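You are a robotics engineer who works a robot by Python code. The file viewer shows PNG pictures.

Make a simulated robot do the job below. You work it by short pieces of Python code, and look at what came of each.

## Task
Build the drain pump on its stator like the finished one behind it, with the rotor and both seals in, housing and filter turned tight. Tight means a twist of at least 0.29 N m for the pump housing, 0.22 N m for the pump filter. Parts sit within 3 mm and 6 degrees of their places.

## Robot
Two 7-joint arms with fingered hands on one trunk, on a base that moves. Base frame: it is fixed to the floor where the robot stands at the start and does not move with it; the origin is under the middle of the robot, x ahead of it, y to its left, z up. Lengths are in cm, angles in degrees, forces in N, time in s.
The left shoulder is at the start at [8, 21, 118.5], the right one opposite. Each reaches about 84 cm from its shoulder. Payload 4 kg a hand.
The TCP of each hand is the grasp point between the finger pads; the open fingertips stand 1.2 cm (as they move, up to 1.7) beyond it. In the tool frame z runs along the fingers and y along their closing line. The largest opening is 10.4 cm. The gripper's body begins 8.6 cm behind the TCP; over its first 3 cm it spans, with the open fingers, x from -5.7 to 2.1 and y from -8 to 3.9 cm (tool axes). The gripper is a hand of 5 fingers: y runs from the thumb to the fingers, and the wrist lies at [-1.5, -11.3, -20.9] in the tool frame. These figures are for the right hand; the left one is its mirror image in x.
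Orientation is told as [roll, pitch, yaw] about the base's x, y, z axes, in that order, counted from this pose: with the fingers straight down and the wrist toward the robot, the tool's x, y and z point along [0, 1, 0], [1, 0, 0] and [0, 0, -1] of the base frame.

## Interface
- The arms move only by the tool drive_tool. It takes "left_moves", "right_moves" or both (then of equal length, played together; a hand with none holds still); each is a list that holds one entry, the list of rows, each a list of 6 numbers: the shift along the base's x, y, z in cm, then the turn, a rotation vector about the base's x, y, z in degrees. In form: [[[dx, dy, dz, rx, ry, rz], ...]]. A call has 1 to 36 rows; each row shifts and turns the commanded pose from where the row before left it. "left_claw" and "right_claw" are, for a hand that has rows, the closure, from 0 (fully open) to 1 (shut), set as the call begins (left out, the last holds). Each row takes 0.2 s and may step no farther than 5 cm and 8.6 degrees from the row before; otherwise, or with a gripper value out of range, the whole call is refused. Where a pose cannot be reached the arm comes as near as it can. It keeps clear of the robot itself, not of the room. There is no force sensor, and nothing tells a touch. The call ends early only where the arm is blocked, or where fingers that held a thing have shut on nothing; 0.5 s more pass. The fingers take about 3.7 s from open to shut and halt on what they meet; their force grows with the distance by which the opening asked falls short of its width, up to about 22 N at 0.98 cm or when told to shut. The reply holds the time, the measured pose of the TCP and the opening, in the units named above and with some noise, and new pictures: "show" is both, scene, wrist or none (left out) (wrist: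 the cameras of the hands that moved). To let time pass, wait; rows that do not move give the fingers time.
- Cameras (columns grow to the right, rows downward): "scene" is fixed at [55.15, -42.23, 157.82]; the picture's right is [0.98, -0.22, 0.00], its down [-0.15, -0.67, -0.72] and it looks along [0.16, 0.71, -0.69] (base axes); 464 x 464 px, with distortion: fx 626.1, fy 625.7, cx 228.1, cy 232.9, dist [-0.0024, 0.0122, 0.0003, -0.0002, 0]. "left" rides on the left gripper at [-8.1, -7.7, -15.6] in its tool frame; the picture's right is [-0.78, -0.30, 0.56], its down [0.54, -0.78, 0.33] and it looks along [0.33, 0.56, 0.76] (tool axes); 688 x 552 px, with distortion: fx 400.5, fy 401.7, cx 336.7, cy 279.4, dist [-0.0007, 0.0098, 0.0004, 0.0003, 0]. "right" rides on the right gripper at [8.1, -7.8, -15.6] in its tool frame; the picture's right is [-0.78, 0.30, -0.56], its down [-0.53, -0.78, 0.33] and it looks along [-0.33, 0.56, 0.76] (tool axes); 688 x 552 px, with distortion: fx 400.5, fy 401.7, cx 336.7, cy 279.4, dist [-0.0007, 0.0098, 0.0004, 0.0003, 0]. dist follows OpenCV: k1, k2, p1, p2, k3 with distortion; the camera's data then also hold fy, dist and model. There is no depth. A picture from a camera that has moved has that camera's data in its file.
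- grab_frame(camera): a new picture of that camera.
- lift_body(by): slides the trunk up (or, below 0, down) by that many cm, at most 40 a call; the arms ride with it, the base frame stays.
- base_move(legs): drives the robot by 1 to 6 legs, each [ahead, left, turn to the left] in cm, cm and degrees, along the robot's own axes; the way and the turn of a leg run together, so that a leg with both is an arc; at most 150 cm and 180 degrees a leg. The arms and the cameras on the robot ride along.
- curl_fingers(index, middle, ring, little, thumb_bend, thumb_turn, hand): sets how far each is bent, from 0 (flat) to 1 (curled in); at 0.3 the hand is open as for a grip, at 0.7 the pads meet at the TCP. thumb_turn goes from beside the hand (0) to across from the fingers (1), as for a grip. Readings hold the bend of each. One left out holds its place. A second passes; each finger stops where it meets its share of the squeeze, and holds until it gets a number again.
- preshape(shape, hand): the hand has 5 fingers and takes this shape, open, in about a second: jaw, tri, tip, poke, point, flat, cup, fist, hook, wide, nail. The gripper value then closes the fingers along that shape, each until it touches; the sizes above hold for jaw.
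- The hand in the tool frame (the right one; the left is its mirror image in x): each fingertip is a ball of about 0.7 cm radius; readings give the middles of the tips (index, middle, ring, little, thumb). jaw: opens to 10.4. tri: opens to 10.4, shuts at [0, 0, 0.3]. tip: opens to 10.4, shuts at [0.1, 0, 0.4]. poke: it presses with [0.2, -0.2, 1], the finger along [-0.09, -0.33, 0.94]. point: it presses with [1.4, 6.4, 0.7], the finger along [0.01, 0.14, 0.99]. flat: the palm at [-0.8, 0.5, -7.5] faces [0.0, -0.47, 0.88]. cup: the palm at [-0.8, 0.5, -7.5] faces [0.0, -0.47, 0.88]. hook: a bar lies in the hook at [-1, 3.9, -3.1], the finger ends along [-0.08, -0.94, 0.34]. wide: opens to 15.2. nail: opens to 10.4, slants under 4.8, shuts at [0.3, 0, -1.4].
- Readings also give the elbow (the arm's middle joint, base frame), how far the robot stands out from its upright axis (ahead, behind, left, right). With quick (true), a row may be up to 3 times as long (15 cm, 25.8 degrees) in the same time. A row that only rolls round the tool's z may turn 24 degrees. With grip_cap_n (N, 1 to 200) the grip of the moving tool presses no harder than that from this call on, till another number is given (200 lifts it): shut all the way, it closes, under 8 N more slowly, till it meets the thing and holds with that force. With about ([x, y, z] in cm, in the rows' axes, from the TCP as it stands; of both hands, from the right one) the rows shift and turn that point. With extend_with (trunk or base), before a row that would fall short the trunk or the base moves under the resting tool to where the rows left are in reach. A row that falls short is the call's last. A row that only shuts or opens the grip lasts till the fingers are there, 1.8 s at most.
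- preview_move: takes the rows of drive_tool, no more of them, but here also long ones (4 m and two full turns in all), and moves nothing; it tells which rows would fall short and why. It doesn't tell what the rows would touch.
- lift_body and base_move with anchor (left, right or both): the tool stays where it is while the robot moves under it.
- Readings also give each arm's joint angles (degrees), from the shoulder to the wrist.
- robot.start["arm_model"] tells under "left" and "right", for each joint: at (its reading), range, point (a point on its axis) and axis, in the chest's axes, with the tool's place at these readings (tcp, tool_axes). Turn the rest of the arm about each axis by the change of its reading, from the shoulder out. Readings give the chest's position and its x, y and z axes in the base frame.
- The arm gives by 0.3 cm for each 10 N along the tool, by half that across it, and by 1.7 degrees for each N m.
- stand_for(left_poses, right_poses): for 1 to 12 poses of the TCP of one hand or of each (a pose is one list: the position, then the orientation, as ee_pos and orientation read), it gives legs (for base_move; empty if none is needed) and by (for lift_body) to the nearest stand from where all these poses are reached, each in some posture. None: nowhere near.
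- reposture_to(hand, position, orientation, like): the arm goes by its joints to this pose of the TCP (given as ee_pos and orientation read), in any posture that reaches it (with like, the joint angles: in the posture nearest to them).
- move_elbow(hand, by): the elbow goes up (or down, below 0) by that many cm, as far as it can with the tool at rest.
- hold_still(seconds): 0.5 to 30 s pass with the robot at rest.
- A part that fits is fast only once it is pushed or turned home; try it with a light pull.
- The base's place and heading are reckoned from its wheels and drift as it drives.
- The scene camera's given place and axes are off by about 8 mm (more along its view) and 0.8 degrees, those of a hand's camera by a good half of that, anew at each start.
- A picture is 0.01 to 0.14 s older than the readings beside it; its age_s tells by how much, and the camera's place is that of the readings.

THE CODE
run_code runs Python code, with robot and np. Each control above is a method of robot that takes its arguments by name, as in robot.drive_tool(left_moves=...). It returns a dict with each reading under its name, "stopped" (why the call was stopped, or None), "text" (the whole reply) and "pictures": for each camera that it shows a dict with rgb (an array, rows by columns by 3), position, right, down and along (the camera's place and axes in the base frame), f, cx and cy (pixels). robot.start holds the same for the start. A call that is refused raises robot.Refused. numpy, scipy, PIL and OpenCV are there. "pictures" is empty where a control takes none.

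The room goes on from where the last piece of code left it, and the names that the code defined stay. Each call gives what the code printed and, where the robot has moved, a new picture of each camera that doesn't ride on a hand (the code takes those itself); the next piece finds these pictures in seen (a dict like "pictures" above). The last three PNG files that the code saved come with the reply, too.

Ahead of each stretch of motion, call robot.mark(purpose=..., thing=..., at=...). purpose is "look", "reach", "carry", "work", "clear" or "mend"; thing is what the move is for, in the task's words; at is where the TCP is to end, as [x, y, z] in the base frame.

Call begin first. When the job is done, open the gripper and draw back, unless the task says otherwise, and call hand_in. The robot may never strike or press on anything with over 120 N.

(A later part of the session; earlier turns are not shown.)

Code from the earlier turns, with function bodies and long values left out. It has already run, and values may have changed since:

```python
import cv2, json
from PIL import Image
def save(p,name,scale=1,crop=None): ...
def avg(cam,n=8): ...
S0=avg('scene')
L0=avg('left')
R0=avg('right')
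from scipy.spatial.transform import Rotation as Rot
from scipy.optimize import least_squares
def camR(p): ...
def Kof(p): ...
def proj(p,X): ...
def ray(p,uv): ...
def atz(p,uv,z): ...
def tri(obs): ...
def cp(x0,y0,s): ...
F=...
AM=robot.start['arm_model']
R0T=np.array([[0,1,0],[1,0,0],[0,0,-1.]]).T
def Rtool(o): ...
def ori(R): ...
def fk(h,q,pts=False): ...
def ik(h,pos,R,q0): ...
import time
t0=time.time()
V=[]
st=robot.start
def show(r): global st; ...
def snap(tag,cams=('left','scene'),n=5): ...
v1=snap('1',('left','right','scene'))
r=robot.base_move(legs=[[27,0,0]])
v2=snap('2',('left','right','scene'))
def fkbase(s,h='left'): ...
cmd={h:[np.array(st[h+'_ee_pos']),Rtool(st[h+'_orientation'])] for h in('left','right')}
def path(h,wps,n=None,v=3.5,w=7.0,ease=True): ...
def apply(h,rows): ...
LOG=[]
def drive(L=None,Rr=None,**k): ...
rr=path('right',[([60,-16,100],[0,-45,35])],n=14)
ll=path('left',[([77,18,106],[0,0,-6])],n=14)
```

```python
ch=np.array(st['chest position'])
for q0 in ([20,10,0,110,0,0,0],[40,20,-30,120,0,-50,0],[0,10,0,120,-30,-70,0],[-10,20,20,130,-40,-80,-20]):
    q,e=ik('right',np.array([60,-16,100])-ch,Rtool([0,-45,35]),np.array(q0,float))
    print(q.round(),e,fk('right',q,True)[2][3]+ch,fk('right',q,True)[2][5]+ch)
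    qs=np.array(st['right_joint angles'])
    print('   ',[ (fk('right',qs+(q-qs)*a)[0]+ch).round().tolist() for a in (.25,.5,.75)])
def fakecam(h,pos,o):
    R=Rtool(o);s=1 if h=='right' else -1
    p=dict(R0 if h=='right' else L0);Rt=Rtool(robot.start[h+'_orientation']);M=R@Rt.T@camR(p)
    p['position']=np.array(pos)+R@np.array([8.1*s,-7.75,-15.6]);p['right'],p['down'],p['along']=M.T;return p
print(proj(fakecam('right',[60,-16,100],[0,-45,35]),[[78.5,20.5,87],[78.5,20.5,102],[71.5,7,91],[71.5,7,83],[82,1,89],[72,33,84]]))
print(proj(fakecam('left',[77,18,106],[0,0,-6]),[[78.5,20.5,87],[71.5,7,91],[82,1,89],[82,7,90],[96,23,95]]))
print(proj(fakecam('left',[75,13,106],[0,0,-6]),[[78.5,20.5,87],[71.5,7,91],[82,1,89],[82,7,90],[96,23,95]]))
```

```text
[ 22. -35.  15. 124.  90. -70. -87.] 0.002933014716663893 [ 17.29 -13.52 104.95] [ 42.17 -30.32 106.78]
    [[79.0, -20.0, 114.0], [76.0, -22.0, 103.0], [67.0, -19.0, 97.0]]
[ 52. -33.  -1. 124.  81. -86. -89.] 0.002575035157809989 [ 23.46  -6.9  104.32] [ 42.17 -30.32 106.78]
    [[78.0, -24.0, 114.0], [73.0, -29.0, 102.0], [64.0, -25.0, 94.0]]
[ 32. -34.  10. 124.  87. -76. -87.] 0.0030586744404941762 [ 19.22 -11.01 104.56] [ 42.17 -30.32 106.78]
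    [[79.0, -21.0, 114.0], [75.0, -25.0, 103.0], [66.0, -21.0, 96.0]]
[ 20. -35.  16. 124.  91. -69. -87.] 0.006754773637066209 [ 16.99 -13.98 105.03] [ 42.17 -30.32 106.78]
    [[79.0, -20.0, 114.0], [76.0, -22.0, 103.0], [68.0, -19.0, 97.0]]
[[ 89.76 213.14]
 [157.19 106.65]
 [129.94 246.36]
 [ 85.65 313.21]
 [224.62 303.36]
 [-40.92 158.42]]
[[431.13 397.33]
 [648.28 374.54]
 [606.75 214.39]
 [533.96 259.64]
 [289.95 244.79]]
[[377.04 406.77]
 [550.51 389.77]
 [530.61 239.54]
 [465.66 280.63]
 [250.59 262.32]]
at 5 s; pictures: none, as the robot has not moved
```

```python
def ik_el(h,pos,R,q0,el):
    rg=np.array(AM[h]['range'])
    def f(q):
        p,Rr,P=fk(h,q,True);return np.r_[p-pos,np.degrees(Rot.from_matrix(Rr@R.T).as_rotvec())*.5,(P[3]-el)*.02]
    r=least_squares(f,np.clip(q0,rg[:,0]+3.1,rg[:,1]-3.1),bounds=(rg[:,0]+3,rg[:,1]-3),max_nfev=80)
    return r.x,np.linalg.norm(r.fun[:6])
for pos,o in (([62,-19,101],[0,-45,45]),([63,-17,102],[0,-40,45]),([64,-18,102],[0,-35,55])):
  for q0 in ([20,10,0,110,60,-50,-60],[40,20,-30,120,0,-50,0]):
    q,e=ik_el('right',np.array(pos)-ch,Rtool(o),np.array(q0,float),np.array([25,-33,103])-ch)
    print(pos,q.round(),round(e,3),fk('right',q,True)[2][3]+ch,fk('right',q,True)[2][5]+ch)
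    print('   ',[ (fk('right',qs+(q-qs)*a)[0]+ch).round().tolist() for a in (.25,.5,.75)])
  fc=fakecam('right',pos,o);print(fc['position'],proj(fc,[[78.5,20.5,87],[78.5,20.5,102],[71.5,7,91],[82,1,89]]).round().tolist())
  print(robot.preview_move(right_moves=[path('right',[(pos,o)],n=14)])['text'])
```

```text
[62, -19, 101] [-32. -37.  54. 116. 108. -60. -83.] 0.005 [ 17.66 -29.83 105.1 ] [ 46.93 -36.2  107.78]
    [[78.0, -11.0, 111.0], [75.0, -9.0, 102.0], [68.0, -12.0, 98.0]]
[62, -19, 101] [-32. -37.  54. 116. 108. -60. -83.] 0.005 [ 17.66 -29.83 105.1 ] [ 46.93 -36.2  107.78]
    [[78.0, -11.0, 111.0], [75.0, -9.0, 102.0], [68.0, -12.0, 98.0]]
[ 44.6  -24.95 106.55] [[119.0, 229.0], [182.0, 132.0], [138.0, 252.0], [230.0, 314.0]]
every row is in reach
right fingertips at the last pose, as now bent (base frame): [[64.4, -15.8, 104.9], [65.7, -16.9, 104.9], [66.7, -18.3, 105.2], [66.7, -20.4, 106.4], [59.0, -22.1, 96.7]]
[63, -17, 102] [-38. -35.  55. 122.  97. -56. -70.] 0.004 [ 19.12 -30.91 104.53] [ 48.41 -33.72 110.74]
    [[78.0, -11.0, 112.0], [76.0, -10.0, 103.0], [69.0, -12.0, 100.0]]
[63, -17, 102] [-38. -35.  55. 122.  97. -56. -70.] 0.004 [ 19.12 -30.91 104.53] [ 48.41 -33.72 110.74]
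    [[78.0, -11.0, 112.0], [76.0, -10.0, 103.0], [69.0, -12.0, 100.0]]
[ 45.98 -22.56 108.97] [[132.0, 219.0], [194.0, 120.0], [147.0, 250.0], [241.0, 312.0]]
every row is in reach
right fingertips at the last pose, as now bent (base frame): [[65.6, -13.5, 105.5], [66.9, -14.6, 105.5], [67.9, -16.0, 105.8], [68.0, -18.0, 107.1], [59.7, -20.3, 98.0]]
[64, -18, 102] [-58. -30.  78. 115.  95. -71. -65.] 0.0 [ 24.82 -33.15 102.64] [ 53.01 -36.31 112.64]
    [[76.0, -8.0, 110.0], [73.0, -7.0, 100.0], [67.0, -11.0, 97.0]]
[64, -18, 102] [-58. -30.  78. 115.  95. -71. -65.] 0.0 [ 24.82 -33.15 102.64] [ 53.01 -36.31 112.64]
    [[76.0, -8.0, 110.0], [73.0, -7.0, 100.0], [67.0, -11.0, 97.0]]
[ 48.59 -25.88 110.33] [[189.0, 215.0], [250.0, 125.0], [190.0, 241.0], [275.0, 308.0]]
every row is in reach
right fingertips at the last pose, as now bent (base frame): [[66.1, -13.8, 105.1], [67.6, -14.6, 105.0], [68.8, -15.8, 105.4], [69.3, -17.7, 106.8], [61.1, -22.0, 98.4]]
at 5 s; pictures: scene
```

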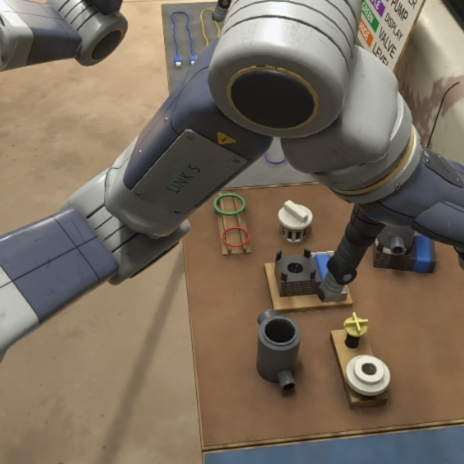

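```python
robot.mark(purpose='reach',thing='rotor well (white part) of the drain pump',at=[81.5,1,88.5])
rr=path('right',[([63,-17,102],[0,-40,45])],n=12)
ll=path('left',[([76,13,106],[0,0,-6])],n=12)
r=drive(ll,rr);print(r['text'])
v3=snap('3',('left','right','scene'))
save(v3['left'],'a.png',2);save(v3['right'],'c.png',2)
```

```text
t 8.2 stopped None | L [75.85, 13.01, 105.91] [0.1, 0.1, -6.1] w 10.38 q [42.8, 64.1, -74.4, 111.5, 40.2, -89.4, 49.1]
   cmd [ 76.  13. 106.] [ 0.  0. -6.] meas-cmd [-0.15  0.01 -0.09] fk-cmd [-0.44 -0.14  0.03] 
   tips [[-0.49, 5.76, 0.33], [1.13, 5.9, 0.41], [2.94, 5.97, 0.0], [4.23, 5.66, -1.86], [0.01, -5.94, 0.19]] [0.3, 0.3, 0.3, 0.3, 0.3, 0.97]
time_s: 8.2
left_ee_pos: [75.85, 13.01, 105.91]
left_orientation: [0.1, 0.1, -6.1]
left_gripper_width: 10.38
left_shape: jaw
left_bend: [0.3, 0.3, 0.3, 0.3, 0.3, 0.97]
left_fingertips: [[-0.49, 5.76, 0.33], [1.13, 5.9, 0.41], [2.94, 5.97, 0.0], [4.23, 5.66, -1.86], [0.01, -5.94, 0.19]]
left_joint angles: [42.8, 64.1, -74.4, 111.5, 40.2, -89.4, 49.1]
left_elbow: [52.92, 40.39, 114.95]
right_ee_pos: [62.74, -17.09, 102.06]
right_orientation: [0.0, -40.1, 44.9]
right_gripper_width: 10.38
right_shape: jaw
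right_bend: [0.3, 0.3, 0.3, 0.3, 0.3, 0.97]
right_fingertips: [[0.64, 5.73, 0.24], [-1.11, 5.94, 0.41], [-2.83, 5.95, -0.04], [-4.32, 5.68, -1.89], [-0.01, -5.83, 0.23]]
right_joint angles: [-69.4, 26.6, 130.2, 121.9, 61.3, -115.7, -81.5]
right_elbow: [38.36, -6.77, 102.08]
left joints allow a turn about the tool's z of: [210.0, -130.0]
right joints allow a turn about the tool's z of: [90.0, -120.0]
trunk travel left (down, up): [-65.9, 18.1]
robot x, y, heading: [26.54, -0.17, -0.2]
stands out: [57.1, 27.0, 48.0, 39.6]
chest position: [26.71, 0.02, 128.3]
chest axes: [[1.0, -0.0015, -0.002], [0.0015, 1.0, -0.0005], [0.002, 0.0005, 1.0]]
at 8 s; pictures: scene, a.png, c.png
```

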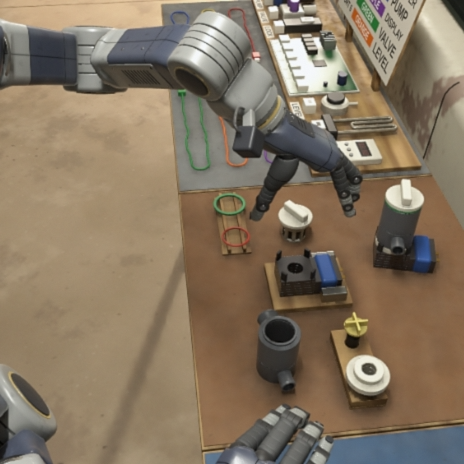

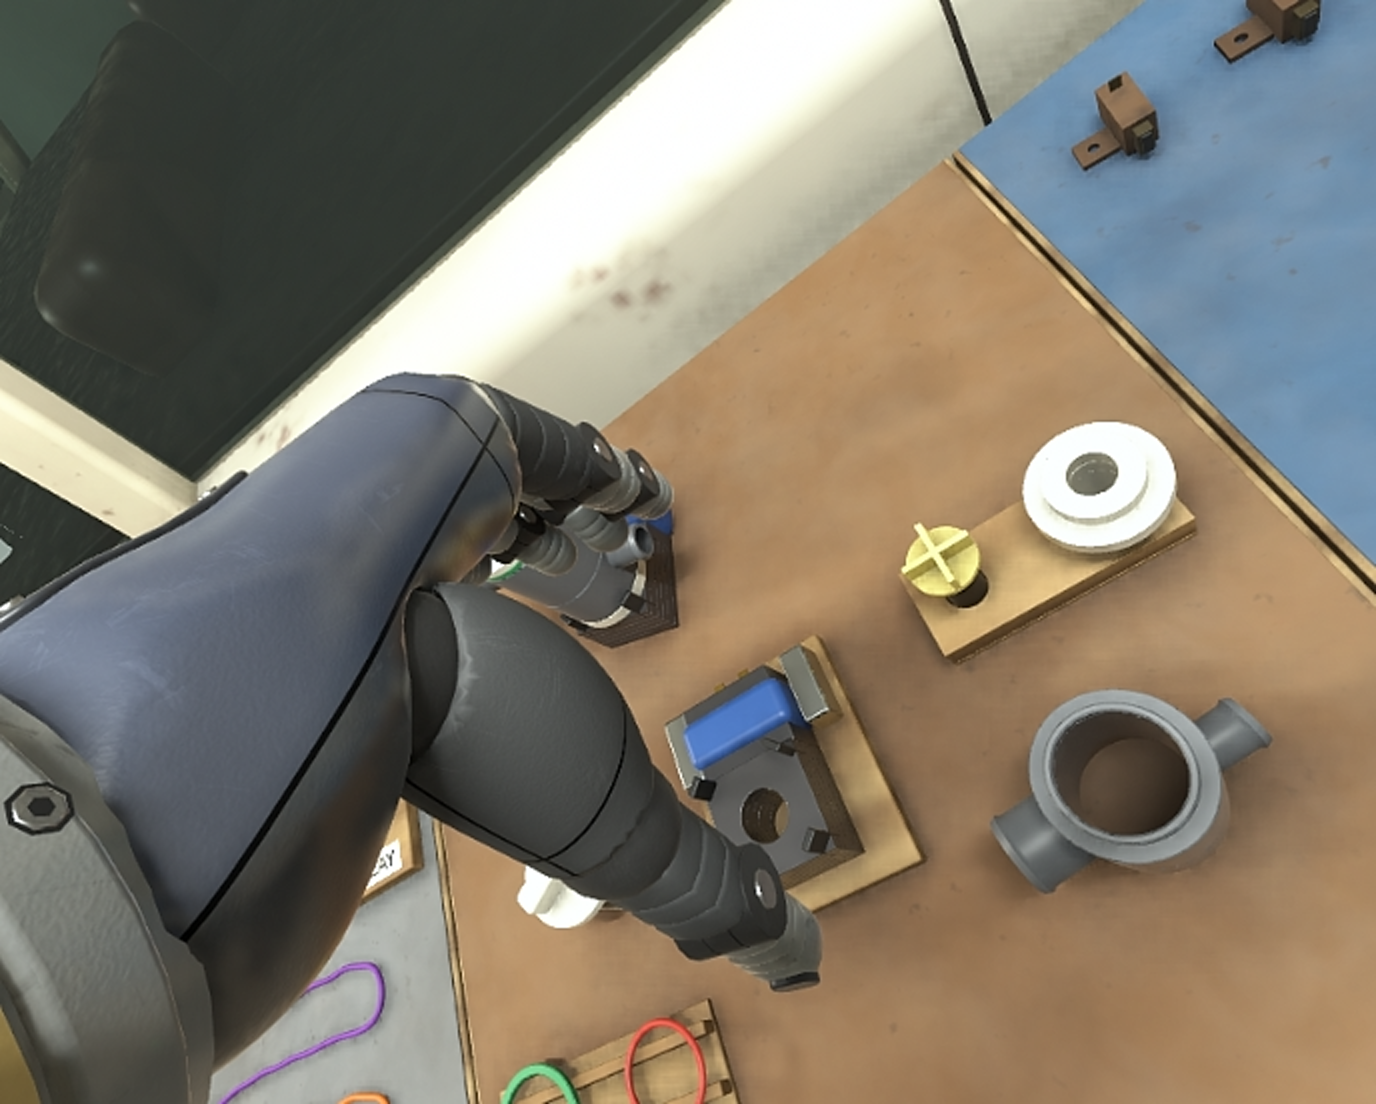

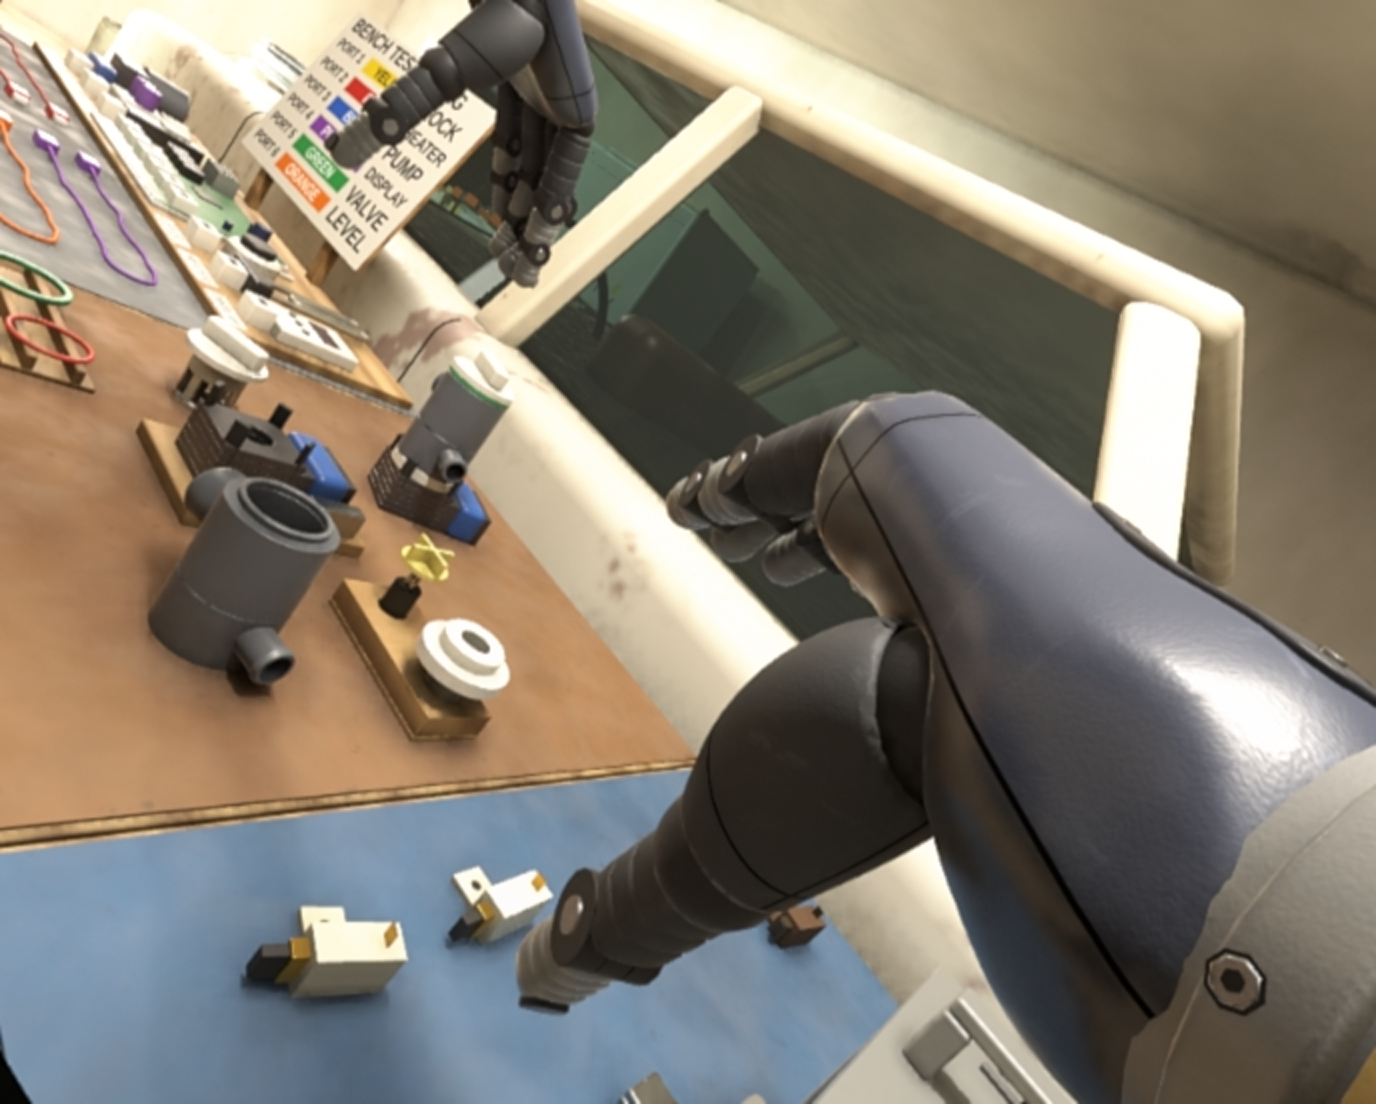

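```python
VW={v['cam'][0].upper()+v['tag']:v for v in V}
h2=cp(0,0,2)
OBS=[]
for k,v in F.items():
    for c,uv in v.items(): OBS.append((c+'0',k,np.array(uv)))
def addobs(vn,f,**kw):
    for k,uv in kw.items(): OBS.append((vn,k,f(*uv)))
h1=cp(0,0,1)
addobs('L3',h2,rotor_top=(936,553),well_top=(1091,473),hous_top=(1121,770),stator_hole=(765,815),board_nr=(922,857),board_fr=(816,636),rack_nl=(949,657),rack_nr=(1196,519),stat_nr_bot=(863,851))
addobs('R3',h2,rotor_top=(427,546),well_top=(476,641),hous_top=(283,507),stator_hole=(256,434),board_nl=(142,420),rack_nl=(346,579),rack_nr=(424,722),red=(50,339),fin_bar=(496,365),fil_bar=(241,336))
addobs('L2',h1,stator_hole=(584,338),board_nr=(653,361),board_nl=(561,389),red=(524,439),green=(460,460),rotor_top=(679,235),board_fr=(592,269))
addobs('L1',h1,well_top=(588,71),rotor_top=(535,100),hous_top=(590,135),stator_hole=(471,184),red=(430,269),green=(384,292),board_nr=(519,197),board_nl=(459,228))
addobs('R2',h1,rotor_top=(28,243),well_top=(88,284))
# nominal mounts
MN={}
for h in('left','right'):
    vs=[v for v in V if v['cam']==h]
    Rm=Rot.from_matrix([Rtool(v['st'][h+'_orientation']).T@camR(v) for v in vs]).mean().as_matrix()
    MN[h]=(np.array([-8.1,-7.75,-15.6]) if h=='left' else np.array([8.1,-7.75,-15.6]),Rm)
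def rv(a): return Rot.from_rotvec(np.radians(a)).as_matrix()
def tcp0(v):
    if 'tcp0' not in v:
        h=v['cam'];s=v['st'];Ra=Rtool(s[h+'_orientation']);Rb=camR(v)@MN[h][1].T
        R=Rot.from_matrix([Ra,Rb]).mean().as_matrix()
        v['tcp0']=((np.array(s[h+'_ee_pos'])+v['position']-R@MN[h][0])/2,R)
    return v['tcp0']
P={};PR={}
def par(k,val,sig=None):
    P[k]=np.atleast_1d(np.array(val,float))
    if sig is not None:PR[k]=(P[k].copy(),np.array(sig,float))
par('m_left',np.zeros(6),[.3]*3+[.4]*3);par('m_right',np.zeros(6),[.3]*3+[.4]*3);par('m_scene',np.zeros(6),[.8]*3+[.8]*3)
par('ep',np.zeros(3),[.4,.4,.3])
def tcpof(vn,P):
    v=VW[vn];p,R=tcp0(v);d=P['v_'+vn];p=p+d[:3];R=rv(d[3:])@R
    if v['tag'] in('0','1'):
        Z=rv([0,0,P['ep'][2]]);p=Z@p+np.r_[P['ep'][:2],0];R=Z@R
    return p,R
def camof(vn,P):
    v=VW[vn];h=v['cam'];m=P['m_'+h]
    if h=='scene': return v['position']+m[:3],rv(m[3:])@camR(v)
    p,R=tcpof(vn,P);return p+R@(MN[h][0]+m[:3]),R@rv(m[3:])@MN[h][1]
def pj(v,cam,X):
    c=(np.atleast_2d(X)-cam[0])@cam[1];x=c[:,0]/c[:,2];y=c[:,1]/c[:,2];r2=x*x+y*y;k1,k2,p1,p2,_=v['dist'];g=1+k1*r2+k2*r2*r2
    return np.c_[(x*g+2*p1*x*y+p2*(r2+2*x*x))*v['f']+v['cx'],(y*g+p1*(r2+2*y*y)+2*p2*x*y)*v['fy']+v['cy']]
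def cal(vn):
    p=dict(VW[vn]);c=camof(vn,P);p['position']=c[0];p['right'],p['down'],p['along']=c[1].T;return p
def regviews():
    for v in V:
        vn=v['cam'][0].upper()+v['tag'];VW[vn]=v
        if v['cam']!='scene' and 'v_'+vn not in P: par('v_'+vn,np.zeros(6),[.08]*3+[.07]*3)
regviews()
for k in F: par('p_'+k,tri([(VW[vn],uv) for vn,kk,uv in OBS if kk==k])[0])
def solve(keys,resf,cov=False):
    idx=np.cumsum([0]+[len(P[k]) for k in keys])
    def un(x):
        Q=dict(P)
        for i,k in enumerate(keys):Q[k]=x[idx[i]:idx[i+1]]
        return Q
    def f(x):
        Q=un(x);return np.concatenate([resf(Q)]+[(Q[k]-PR[k][0])/PR[k][1] for k in keys if k in PR])
    r=least_squares(f,np.concatenate([P[k] for k in keys]),max_nfev=12)
    P.update(un(r.x))
    if cov:
        sd=np.sqrt(np.diag(np.linalg.pinv(r.jac.T@r.jac)));return {k:sd[idx[i]:idx[i+1]] for i,k in enumerate(keys)}
def rob(e,c=2.): return np.sign(e)*c*np.sqrt(np.log1p((e/c)**2))
def res_pts(Q):
    cams={vn:camof(vn,Q) for vn in set(o[0] for o in OBS)}
    return rob(np.concatenate([pj(VW[vn],cams[vn],Q['p_'+k])[0]-uv for vn,k,uv in OBS])/.5)
sd=solve(list(P),res_pts,True)
for k in P:print(k,P[k],sd[k])
print(np.std(res_pts(P)))
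```

```text
m_left [ 0.35 -0.38 -0.02  0.14 -0.19 -0.22] [0.21 0.17 0.2  0.16 0.18 0.21]
m_right [-0.65  0.19  0.03  0.36  0.25  0.38] [0.21 0.17 0.21 0.2  0.19 0.22]
m_scene [-0.92  0.25 -0.52 -0.12 -0.08  0.24] [0.41 0.34 0.47 0.25 0.28 0.23]
ep [-0.36 -0.05 -0.08] [0.13 0.19 0.12]
v_L0 [-0.07  0.04 -0.03  0.03  0.05  0.  ] [0.07 0.06 0.07 0.06 0.06 0.06]
v_R0 [ 0.01 -0.03  0.   -0.    0.01 -0.01] [0.07 0.07 0.07 0.07 0.07 0.07]
v_L1 [ 0.05 -0.01 -0.03 -0.01 -0.01 -0.  ] [0.07 0.07 0.07 0.06 0.06 0.06]
v_R1 [-0. -0.  0.  0. -0. -0.] [0.08 0.08 0.08 0.07 0.07 0.07]
v_L2 [ 0.05 -0.06  0.04 -0.04 -0.03 -0.01] [0.07 0.07 0.07 0.06 0.07 0.07]
v_R2 [ 0.   -0.    0.01  0.01 -0.   -0.01] [0.07 0.07 0.08 0.07 0.07 0.07]
v_L3 [-0.05  0.07  0.02 -0.   -0.01  0.01] [0.07 0.07 0.07 0.07 0.07 0.07]
v_R3 [ 0.02 -0.   -0.01 -0.    0.01  0.02] [0.08 0.07 0.07 0.07 0.07 0.07]
p_rotor_top [83.22  7.17 88.66] [0.15 0.23 0.22]
p_well_top [82.52  0.25 87.52] [0.15 0.22 0.22]
p_hous_top [71.95  6.76 90.23] [0.14 0.21 0.2 ]
p_stator_hole [78.63 20.57 86.59] [0.16 0.26 0.21]
p_board_nr [74.21 16.04 83.  ] [0.16 0.24 0.22]
p_board_fr [86.32 14.8  83.09] [0.18 0.26 0.24]
p_board_nl [75.3 25.8 82.9] [0.17 0.27 0.23]
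p_stat_nr_bot [75.77 18.23 83.19] [0.17 0.25 0.23]
p_rack_nl [80.94  9.77 83.86] [0.16 0.24 0.23]
p_rack_nr [79.78 -1.98 83.7 ] [0.15 0.21 0.23]
p_red [71.95 32.56 83.36] [0.18 0.28 0.23]
p_green [72.65 40.91 83.55] [0.21 0.31 0.26]
p_ringb_nr [69.07 30.   82.32] [0.2  0.28 0.26]
p_fil_bar [82.12 32.17 88.1 ] [0.2  0.3  0.24]
p_fin_bar [96.25 23.6  96.78] [0.22 0.29 0.23]
p_clamp [81.74 15.79 84.96] [0.18 0.25 0.23]
0.868970005980198
at 8 s; pictures: none, as the robot has not moved
```

```python
show(robot.preshape(shape='tri',hand='left'))
r=drive(path('left',[([82.5,0.1,92.5],None)]),left_claw=0.22)
v4=snap('4',('left','right','scene'))
save(v4['left'],'a.png',2);save(v4['left'],'b.png',5,(280,260,520,500));save(v4['right'],'c.png',6,(150,200,350,380))
```

```text
t 9.1 stopped None | L [75.88, 12.97, 105.95] [0.1, 0.1, -6.1] w 10.22 q [42.7, 64.1, -74.3, 111.4, 40.2, -89.4, 49.2]
t 11.2 stopped None | L [82.31, 0.1, 92.5] [0.1, 0.1, -6.2] w 8.12 q [16.0, 55.9, -80.7, 80.1, 23.6, -71.4, 59.3]
   cmd [82.5  0.1 92.5] [ 0.  0. -6.] meas-cmd [-0.19  0.    0.  ] fk-cmd [-0.4  -0.13  0.04] 
   tips [[-0.88, 4.67, 0.43], [0.9, 4.88, 0.43], [2.44, -0.75, -5.53], [3.63, -0.79, -6.19], [0.04, -4.81, 0.26]] [0.39, 0.38, 0.95, 0.96, 0.39, 0.98]
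at 11 s; pictures: scene, a.png, b.png, c.png
```

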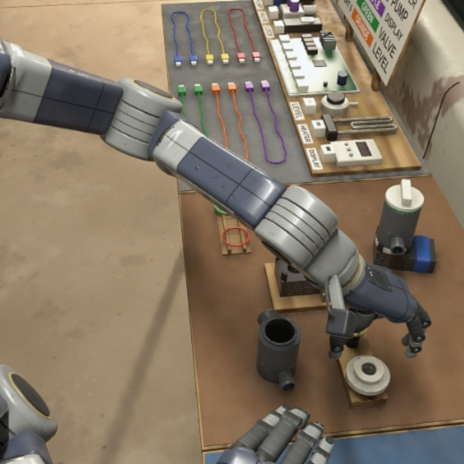

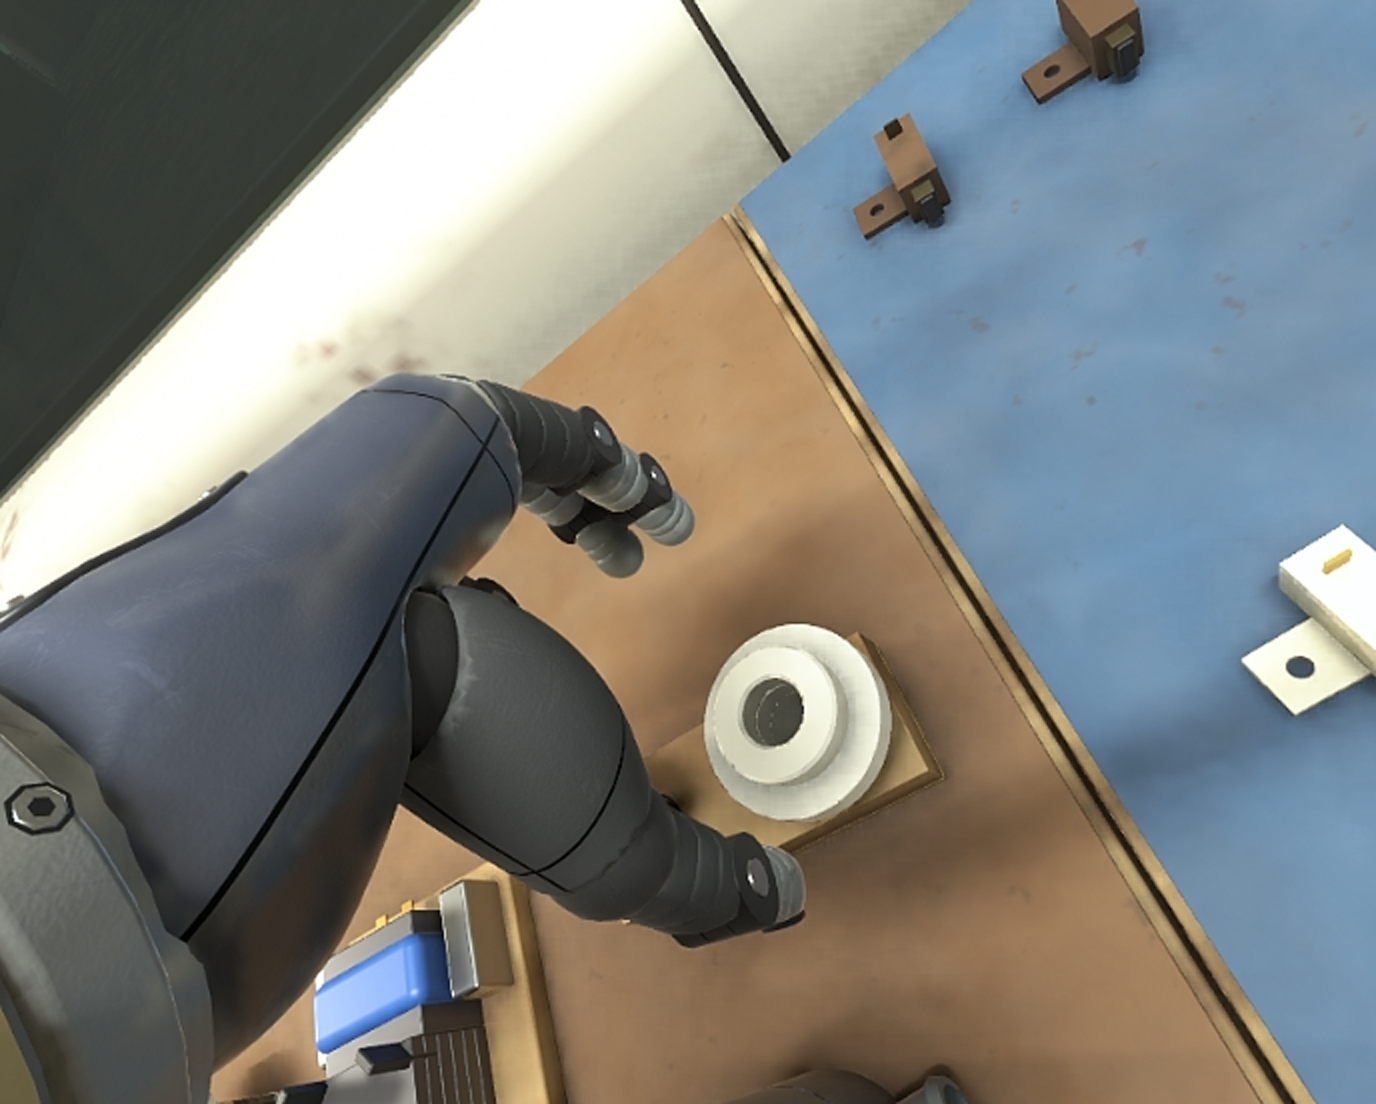

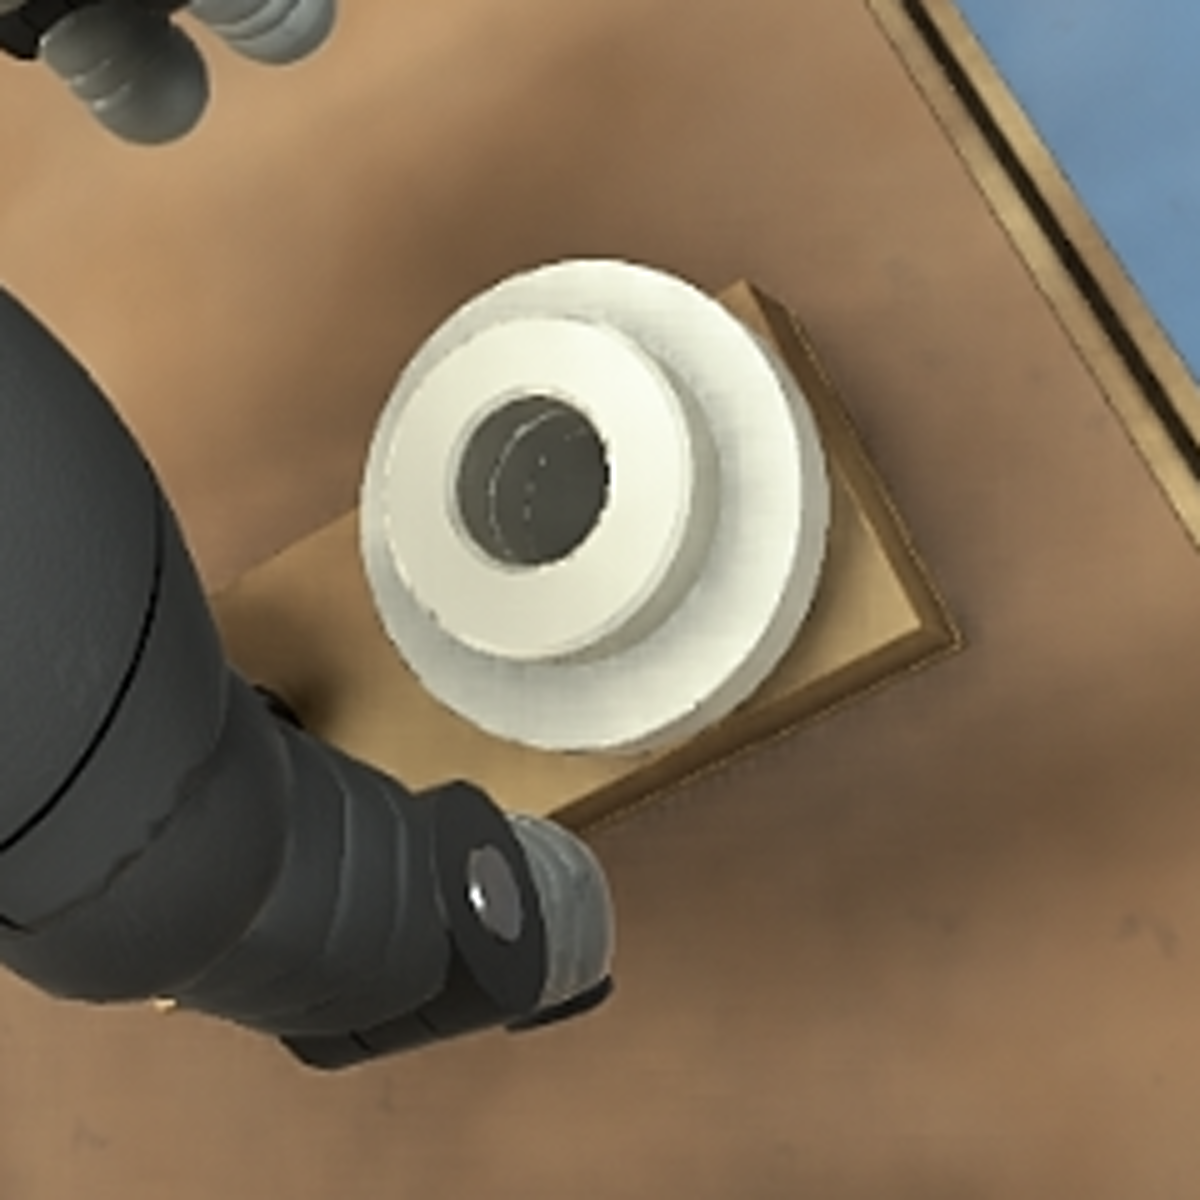

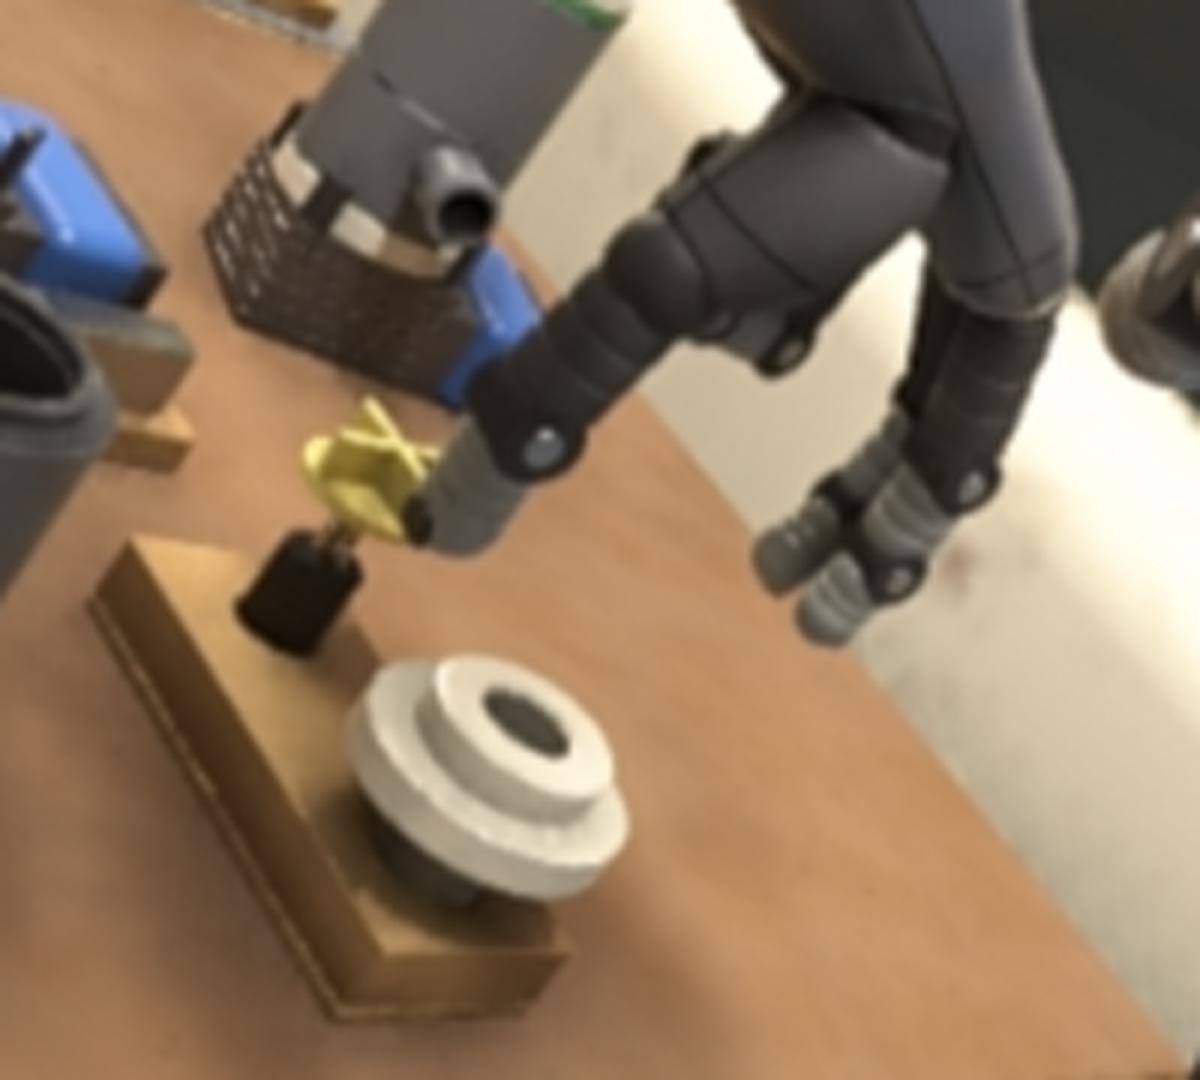

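```python
from scipy.ndimage import map_coordinates, gaussian_filter1d
regviews()
b4=cp(280,260,5);c4=cp(150,200,6)
addobs('L4',b4,well_top=(529,479),rack_nr=(921,626))
addobs('R4',c4,well_top=(527,721),rack_nl=(133,537),rack_nr=(385,953),board_fr=(194,441))
addobs('L4',h2,hole1=(877,209),hole2=(1051,71),clamp=(453,997),hole3=(1300,667))
addobs('L3',h2,hole1=(1093,148),hole2=(1241,38),clamp=(808,721))
addobs('R3',h2,hole3=(474,885));addobs('R4',h2,hole3=(474,885),hous_top=(283,507),red=(50,339))
for k in('hole1','hole2','hole3'):par('p_'+k,tri([(cal(vn),uv) for vn,kk,uv in OBS if kk==k])[0])
TIPS=[('L4','L4',0,h2(672,523)),('L4','L4',1,h2(621,555)),('R4','L4',0,c4(829,612)),('R4','L4',1,c4(784,562))]
def res_tips(Q):
    o=[]
    for vn,ln,i,uv in TIPS:
        p,R=tcpof(ln,Q);o.append((pj(VW[vn],camof(vn,Q),p+R@np.array(VW[ln]['st']['left_fingertips'][i]))[0]-uv)/(1.5 if vn[0]=='L' else 1.))
    return rob(np.concatenate(o))
print(res_tips(P))
sd=solve(list(P),lambda Q:np.r_[res_pts(Q),res_tips(Q)],True)
print(res_tips(P))
for k in P:print(k,P[k],sd[k])
def circ(c,r,a0=0,a1=360,n=72,R=None):
    a=np.radians(np.linspace(a0,a1,n));X=np.c_[r*np.cos(a),r*np.sin(a),0*a]
    return (X if R is None else X@R.T)+c
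def overlay(p,curves,name,crop=None,scale=None,pts=()):
    uvs=[proj(p,c) for c in curves]
    if crop is None:
        A=np.vstack(uvs);H,W=p['rgb'].shape[:2];crop=(max(0,int(A[:,0].min())-15),max(0,int(A[:,1].min())-15),min(W,int(A[:,0].max())+15),min(H,int(A[:,1].max())+15))
    if scale is None:scale=max(1,int(1000/max(crop[2]-crop[0],crop[3]-crop[1])))
    im=cv2.resize(np.ascontiguousarray(p['rgb'][crop[1]:crop[3],crop[0]:crop[2]]),None,fx=scale,fy=scale,interpolation=cv2.INTER_CUBIC)
    cols=[(255,0,255),(0,255,255),(0,0,255),(0,255,0),(255,128,0),(255,0,0)]
    for i,uv in enumerate(uvs):
        for q in (uv-crop[:2]+.5)*scale-.5: cv2.circle(im,(int(round(q[0])),int(round(q[1]))),1,cols[i%6],-1)
    for q in pts:
        q=(np.array(q)-crop[:2]+.5)*scale-.5;cv2.circle(im,(int(round(q[0])),int(round(q[1]))),2,(255,255,0),-1)
    if name:Image.fromarray(im).save(name);print(name,'crop',crop,'scale',scale)
    return im
c=P['p_well_top']
cv_=[circ(c,.95),circ(c,1.7),circ(c-[0,0,.8],1.8),circ(c-[0,0,.8],2.7),circ(c-[0,0,1.6],2.7)]
overlay(cal('L4'),cv_,'a.png');overlay(cal('R4'),cv_,'b.png');overlay(cal('L3'),cv_,'c.png');
```

```text
[-1.91 -0.19 -2.03 -1.04  1.15  1.05  1.76  0.11]
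[-0.11  0.27 -0.36 -0.63 -0.57  0.62  0.32 -0.32]
m_left [ 0.53 -0.42 -0.17 -0.04 -0.28 -0.03] [0.09 0.1  0.1  0.15 0.15 0.16]
m_right [-0.78  0.09 -0.04  0.17  0.34  0.5 ] [0.16 0.15 0.16 0.18 0.16 0.17]
m_scene [-0.92 -0.01 -0.4   0.   -0.14  0.21] [0.41 0.29 0.44 0.24 0.28 0.2 ]
ep [-0.42  0.06 -0.09] [0.1  0.18 0.11]
v_L0 [-0.06  0.04 -0.06  0.04  0.05 -0.01] [0.07 0.06 0.07 0.06 0.06 0.06]
v_R0 [ 0.01 -0.03  0.02 -0.01 -0.   -0.  ] [0.07 0.07 0.07 0.07 0.07 0.07]
v_L1 [ 0.04 -0.01 -0.03 -0.   -0.01 -0.01] [0.07 0.07 0.07 0.06 0.06 0.06]
v_R1 [-0. -0. -0. -0. -0. -0.] [0.08 0.08 0.08 0.07 0.07 0.07]
v_L2 [ 0.06 -0.05  0.06 -0.03 -0.03  0.01] [0.07 0.06 0.07 0.06 0.07 0.07]
v_R2 [ 0.01  0.01  0.02  0.01 -0.01 -0.01] [0.07 0.07 0.08 0.07 0.07 0.07]
v_L3 [-0.03 -0.    0.05 -0.02 -0.02  0.02] [0.05 0.05 0.06 0.06 0.07 0.06]
v_R3 [ 0.02 -0.02 -0.01 -0.01  0.    0.02] [0.06 0.06 0.06 0.06 0.07 0.06]
p_rotor_top [83.38  7.15 88.79] [0.1  0.09 0.13]
p_well_top [82.68  0.19 87.6 ] [0.09 0.09 0.12]
p_hous_top [72.08  6.79 90.26] [0.09 0.09 0.11]
p_stator_hole [78.81 20.62 86.68] [0.11 0.11 0.12]
p_board_nr [74.38 16.09 83.07] [0.11 0.11 0.13]
p_board_fr [86.52 14.82 83.15] [0.12 0.11 0.14]
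p_board_nl [75.48 25.88 83.  ] [0.12 0.12 0.14]
p_stat_nr_bot [75.96 18.28 83.26] [0.11 0.11 0.14]
p_rack_nl [81.14  9.77 83.94] [0.1  0.1  0.13]
p_rack_nr [79.94 -2.02 83.86] [0.09 0.09 0.13]
p_red [72.11 32.66 83.48] [0.12 0.13 0.13]
p_green [72.85 41.02 83.67] [0.15 0.15 0.19]
p_ringb_nr [69.24 30.11 82.4 ] [0.14 0.15 0.19]
p_fil_bar [82.31 32.24 88.25] [0.15 0.15 0.15]
p_fin_bar [96.47 23.61 96.95] [0.17 0.12 0.14]
p_clamp [81.65 15.8  85.27] [0.12 0.11 0.14]
v_L4 [-0.06  0.06 -0.02 -0.01  0.01 -0.03] [0.06 0.06 0.07 0.07 0.07 0.07]
v_R4 [ 0.01  0.   -0.03  0.01  0.02 -0.01] [0.07 0.06 0.06 0.06 0.07 0.06]
p_hole1 [101.04 -13.03  82.1 ] [0.29 0.15 0.3 ]
p_hole2 [ 99.95 -20.83  82.37] [0.37 0.25 0.39]
p_hole3 [ 77.45 -11.37  82.44] [0.1  0.09 0.15]
a.png crop (337, 298, 455, 422) scale 8
b.png crop (194, 294, 268, 361) scale 13
c.png crop (498, 196, 600, 288) scale 9
at 11 s; pictures: a.png, b.png, c.png
```

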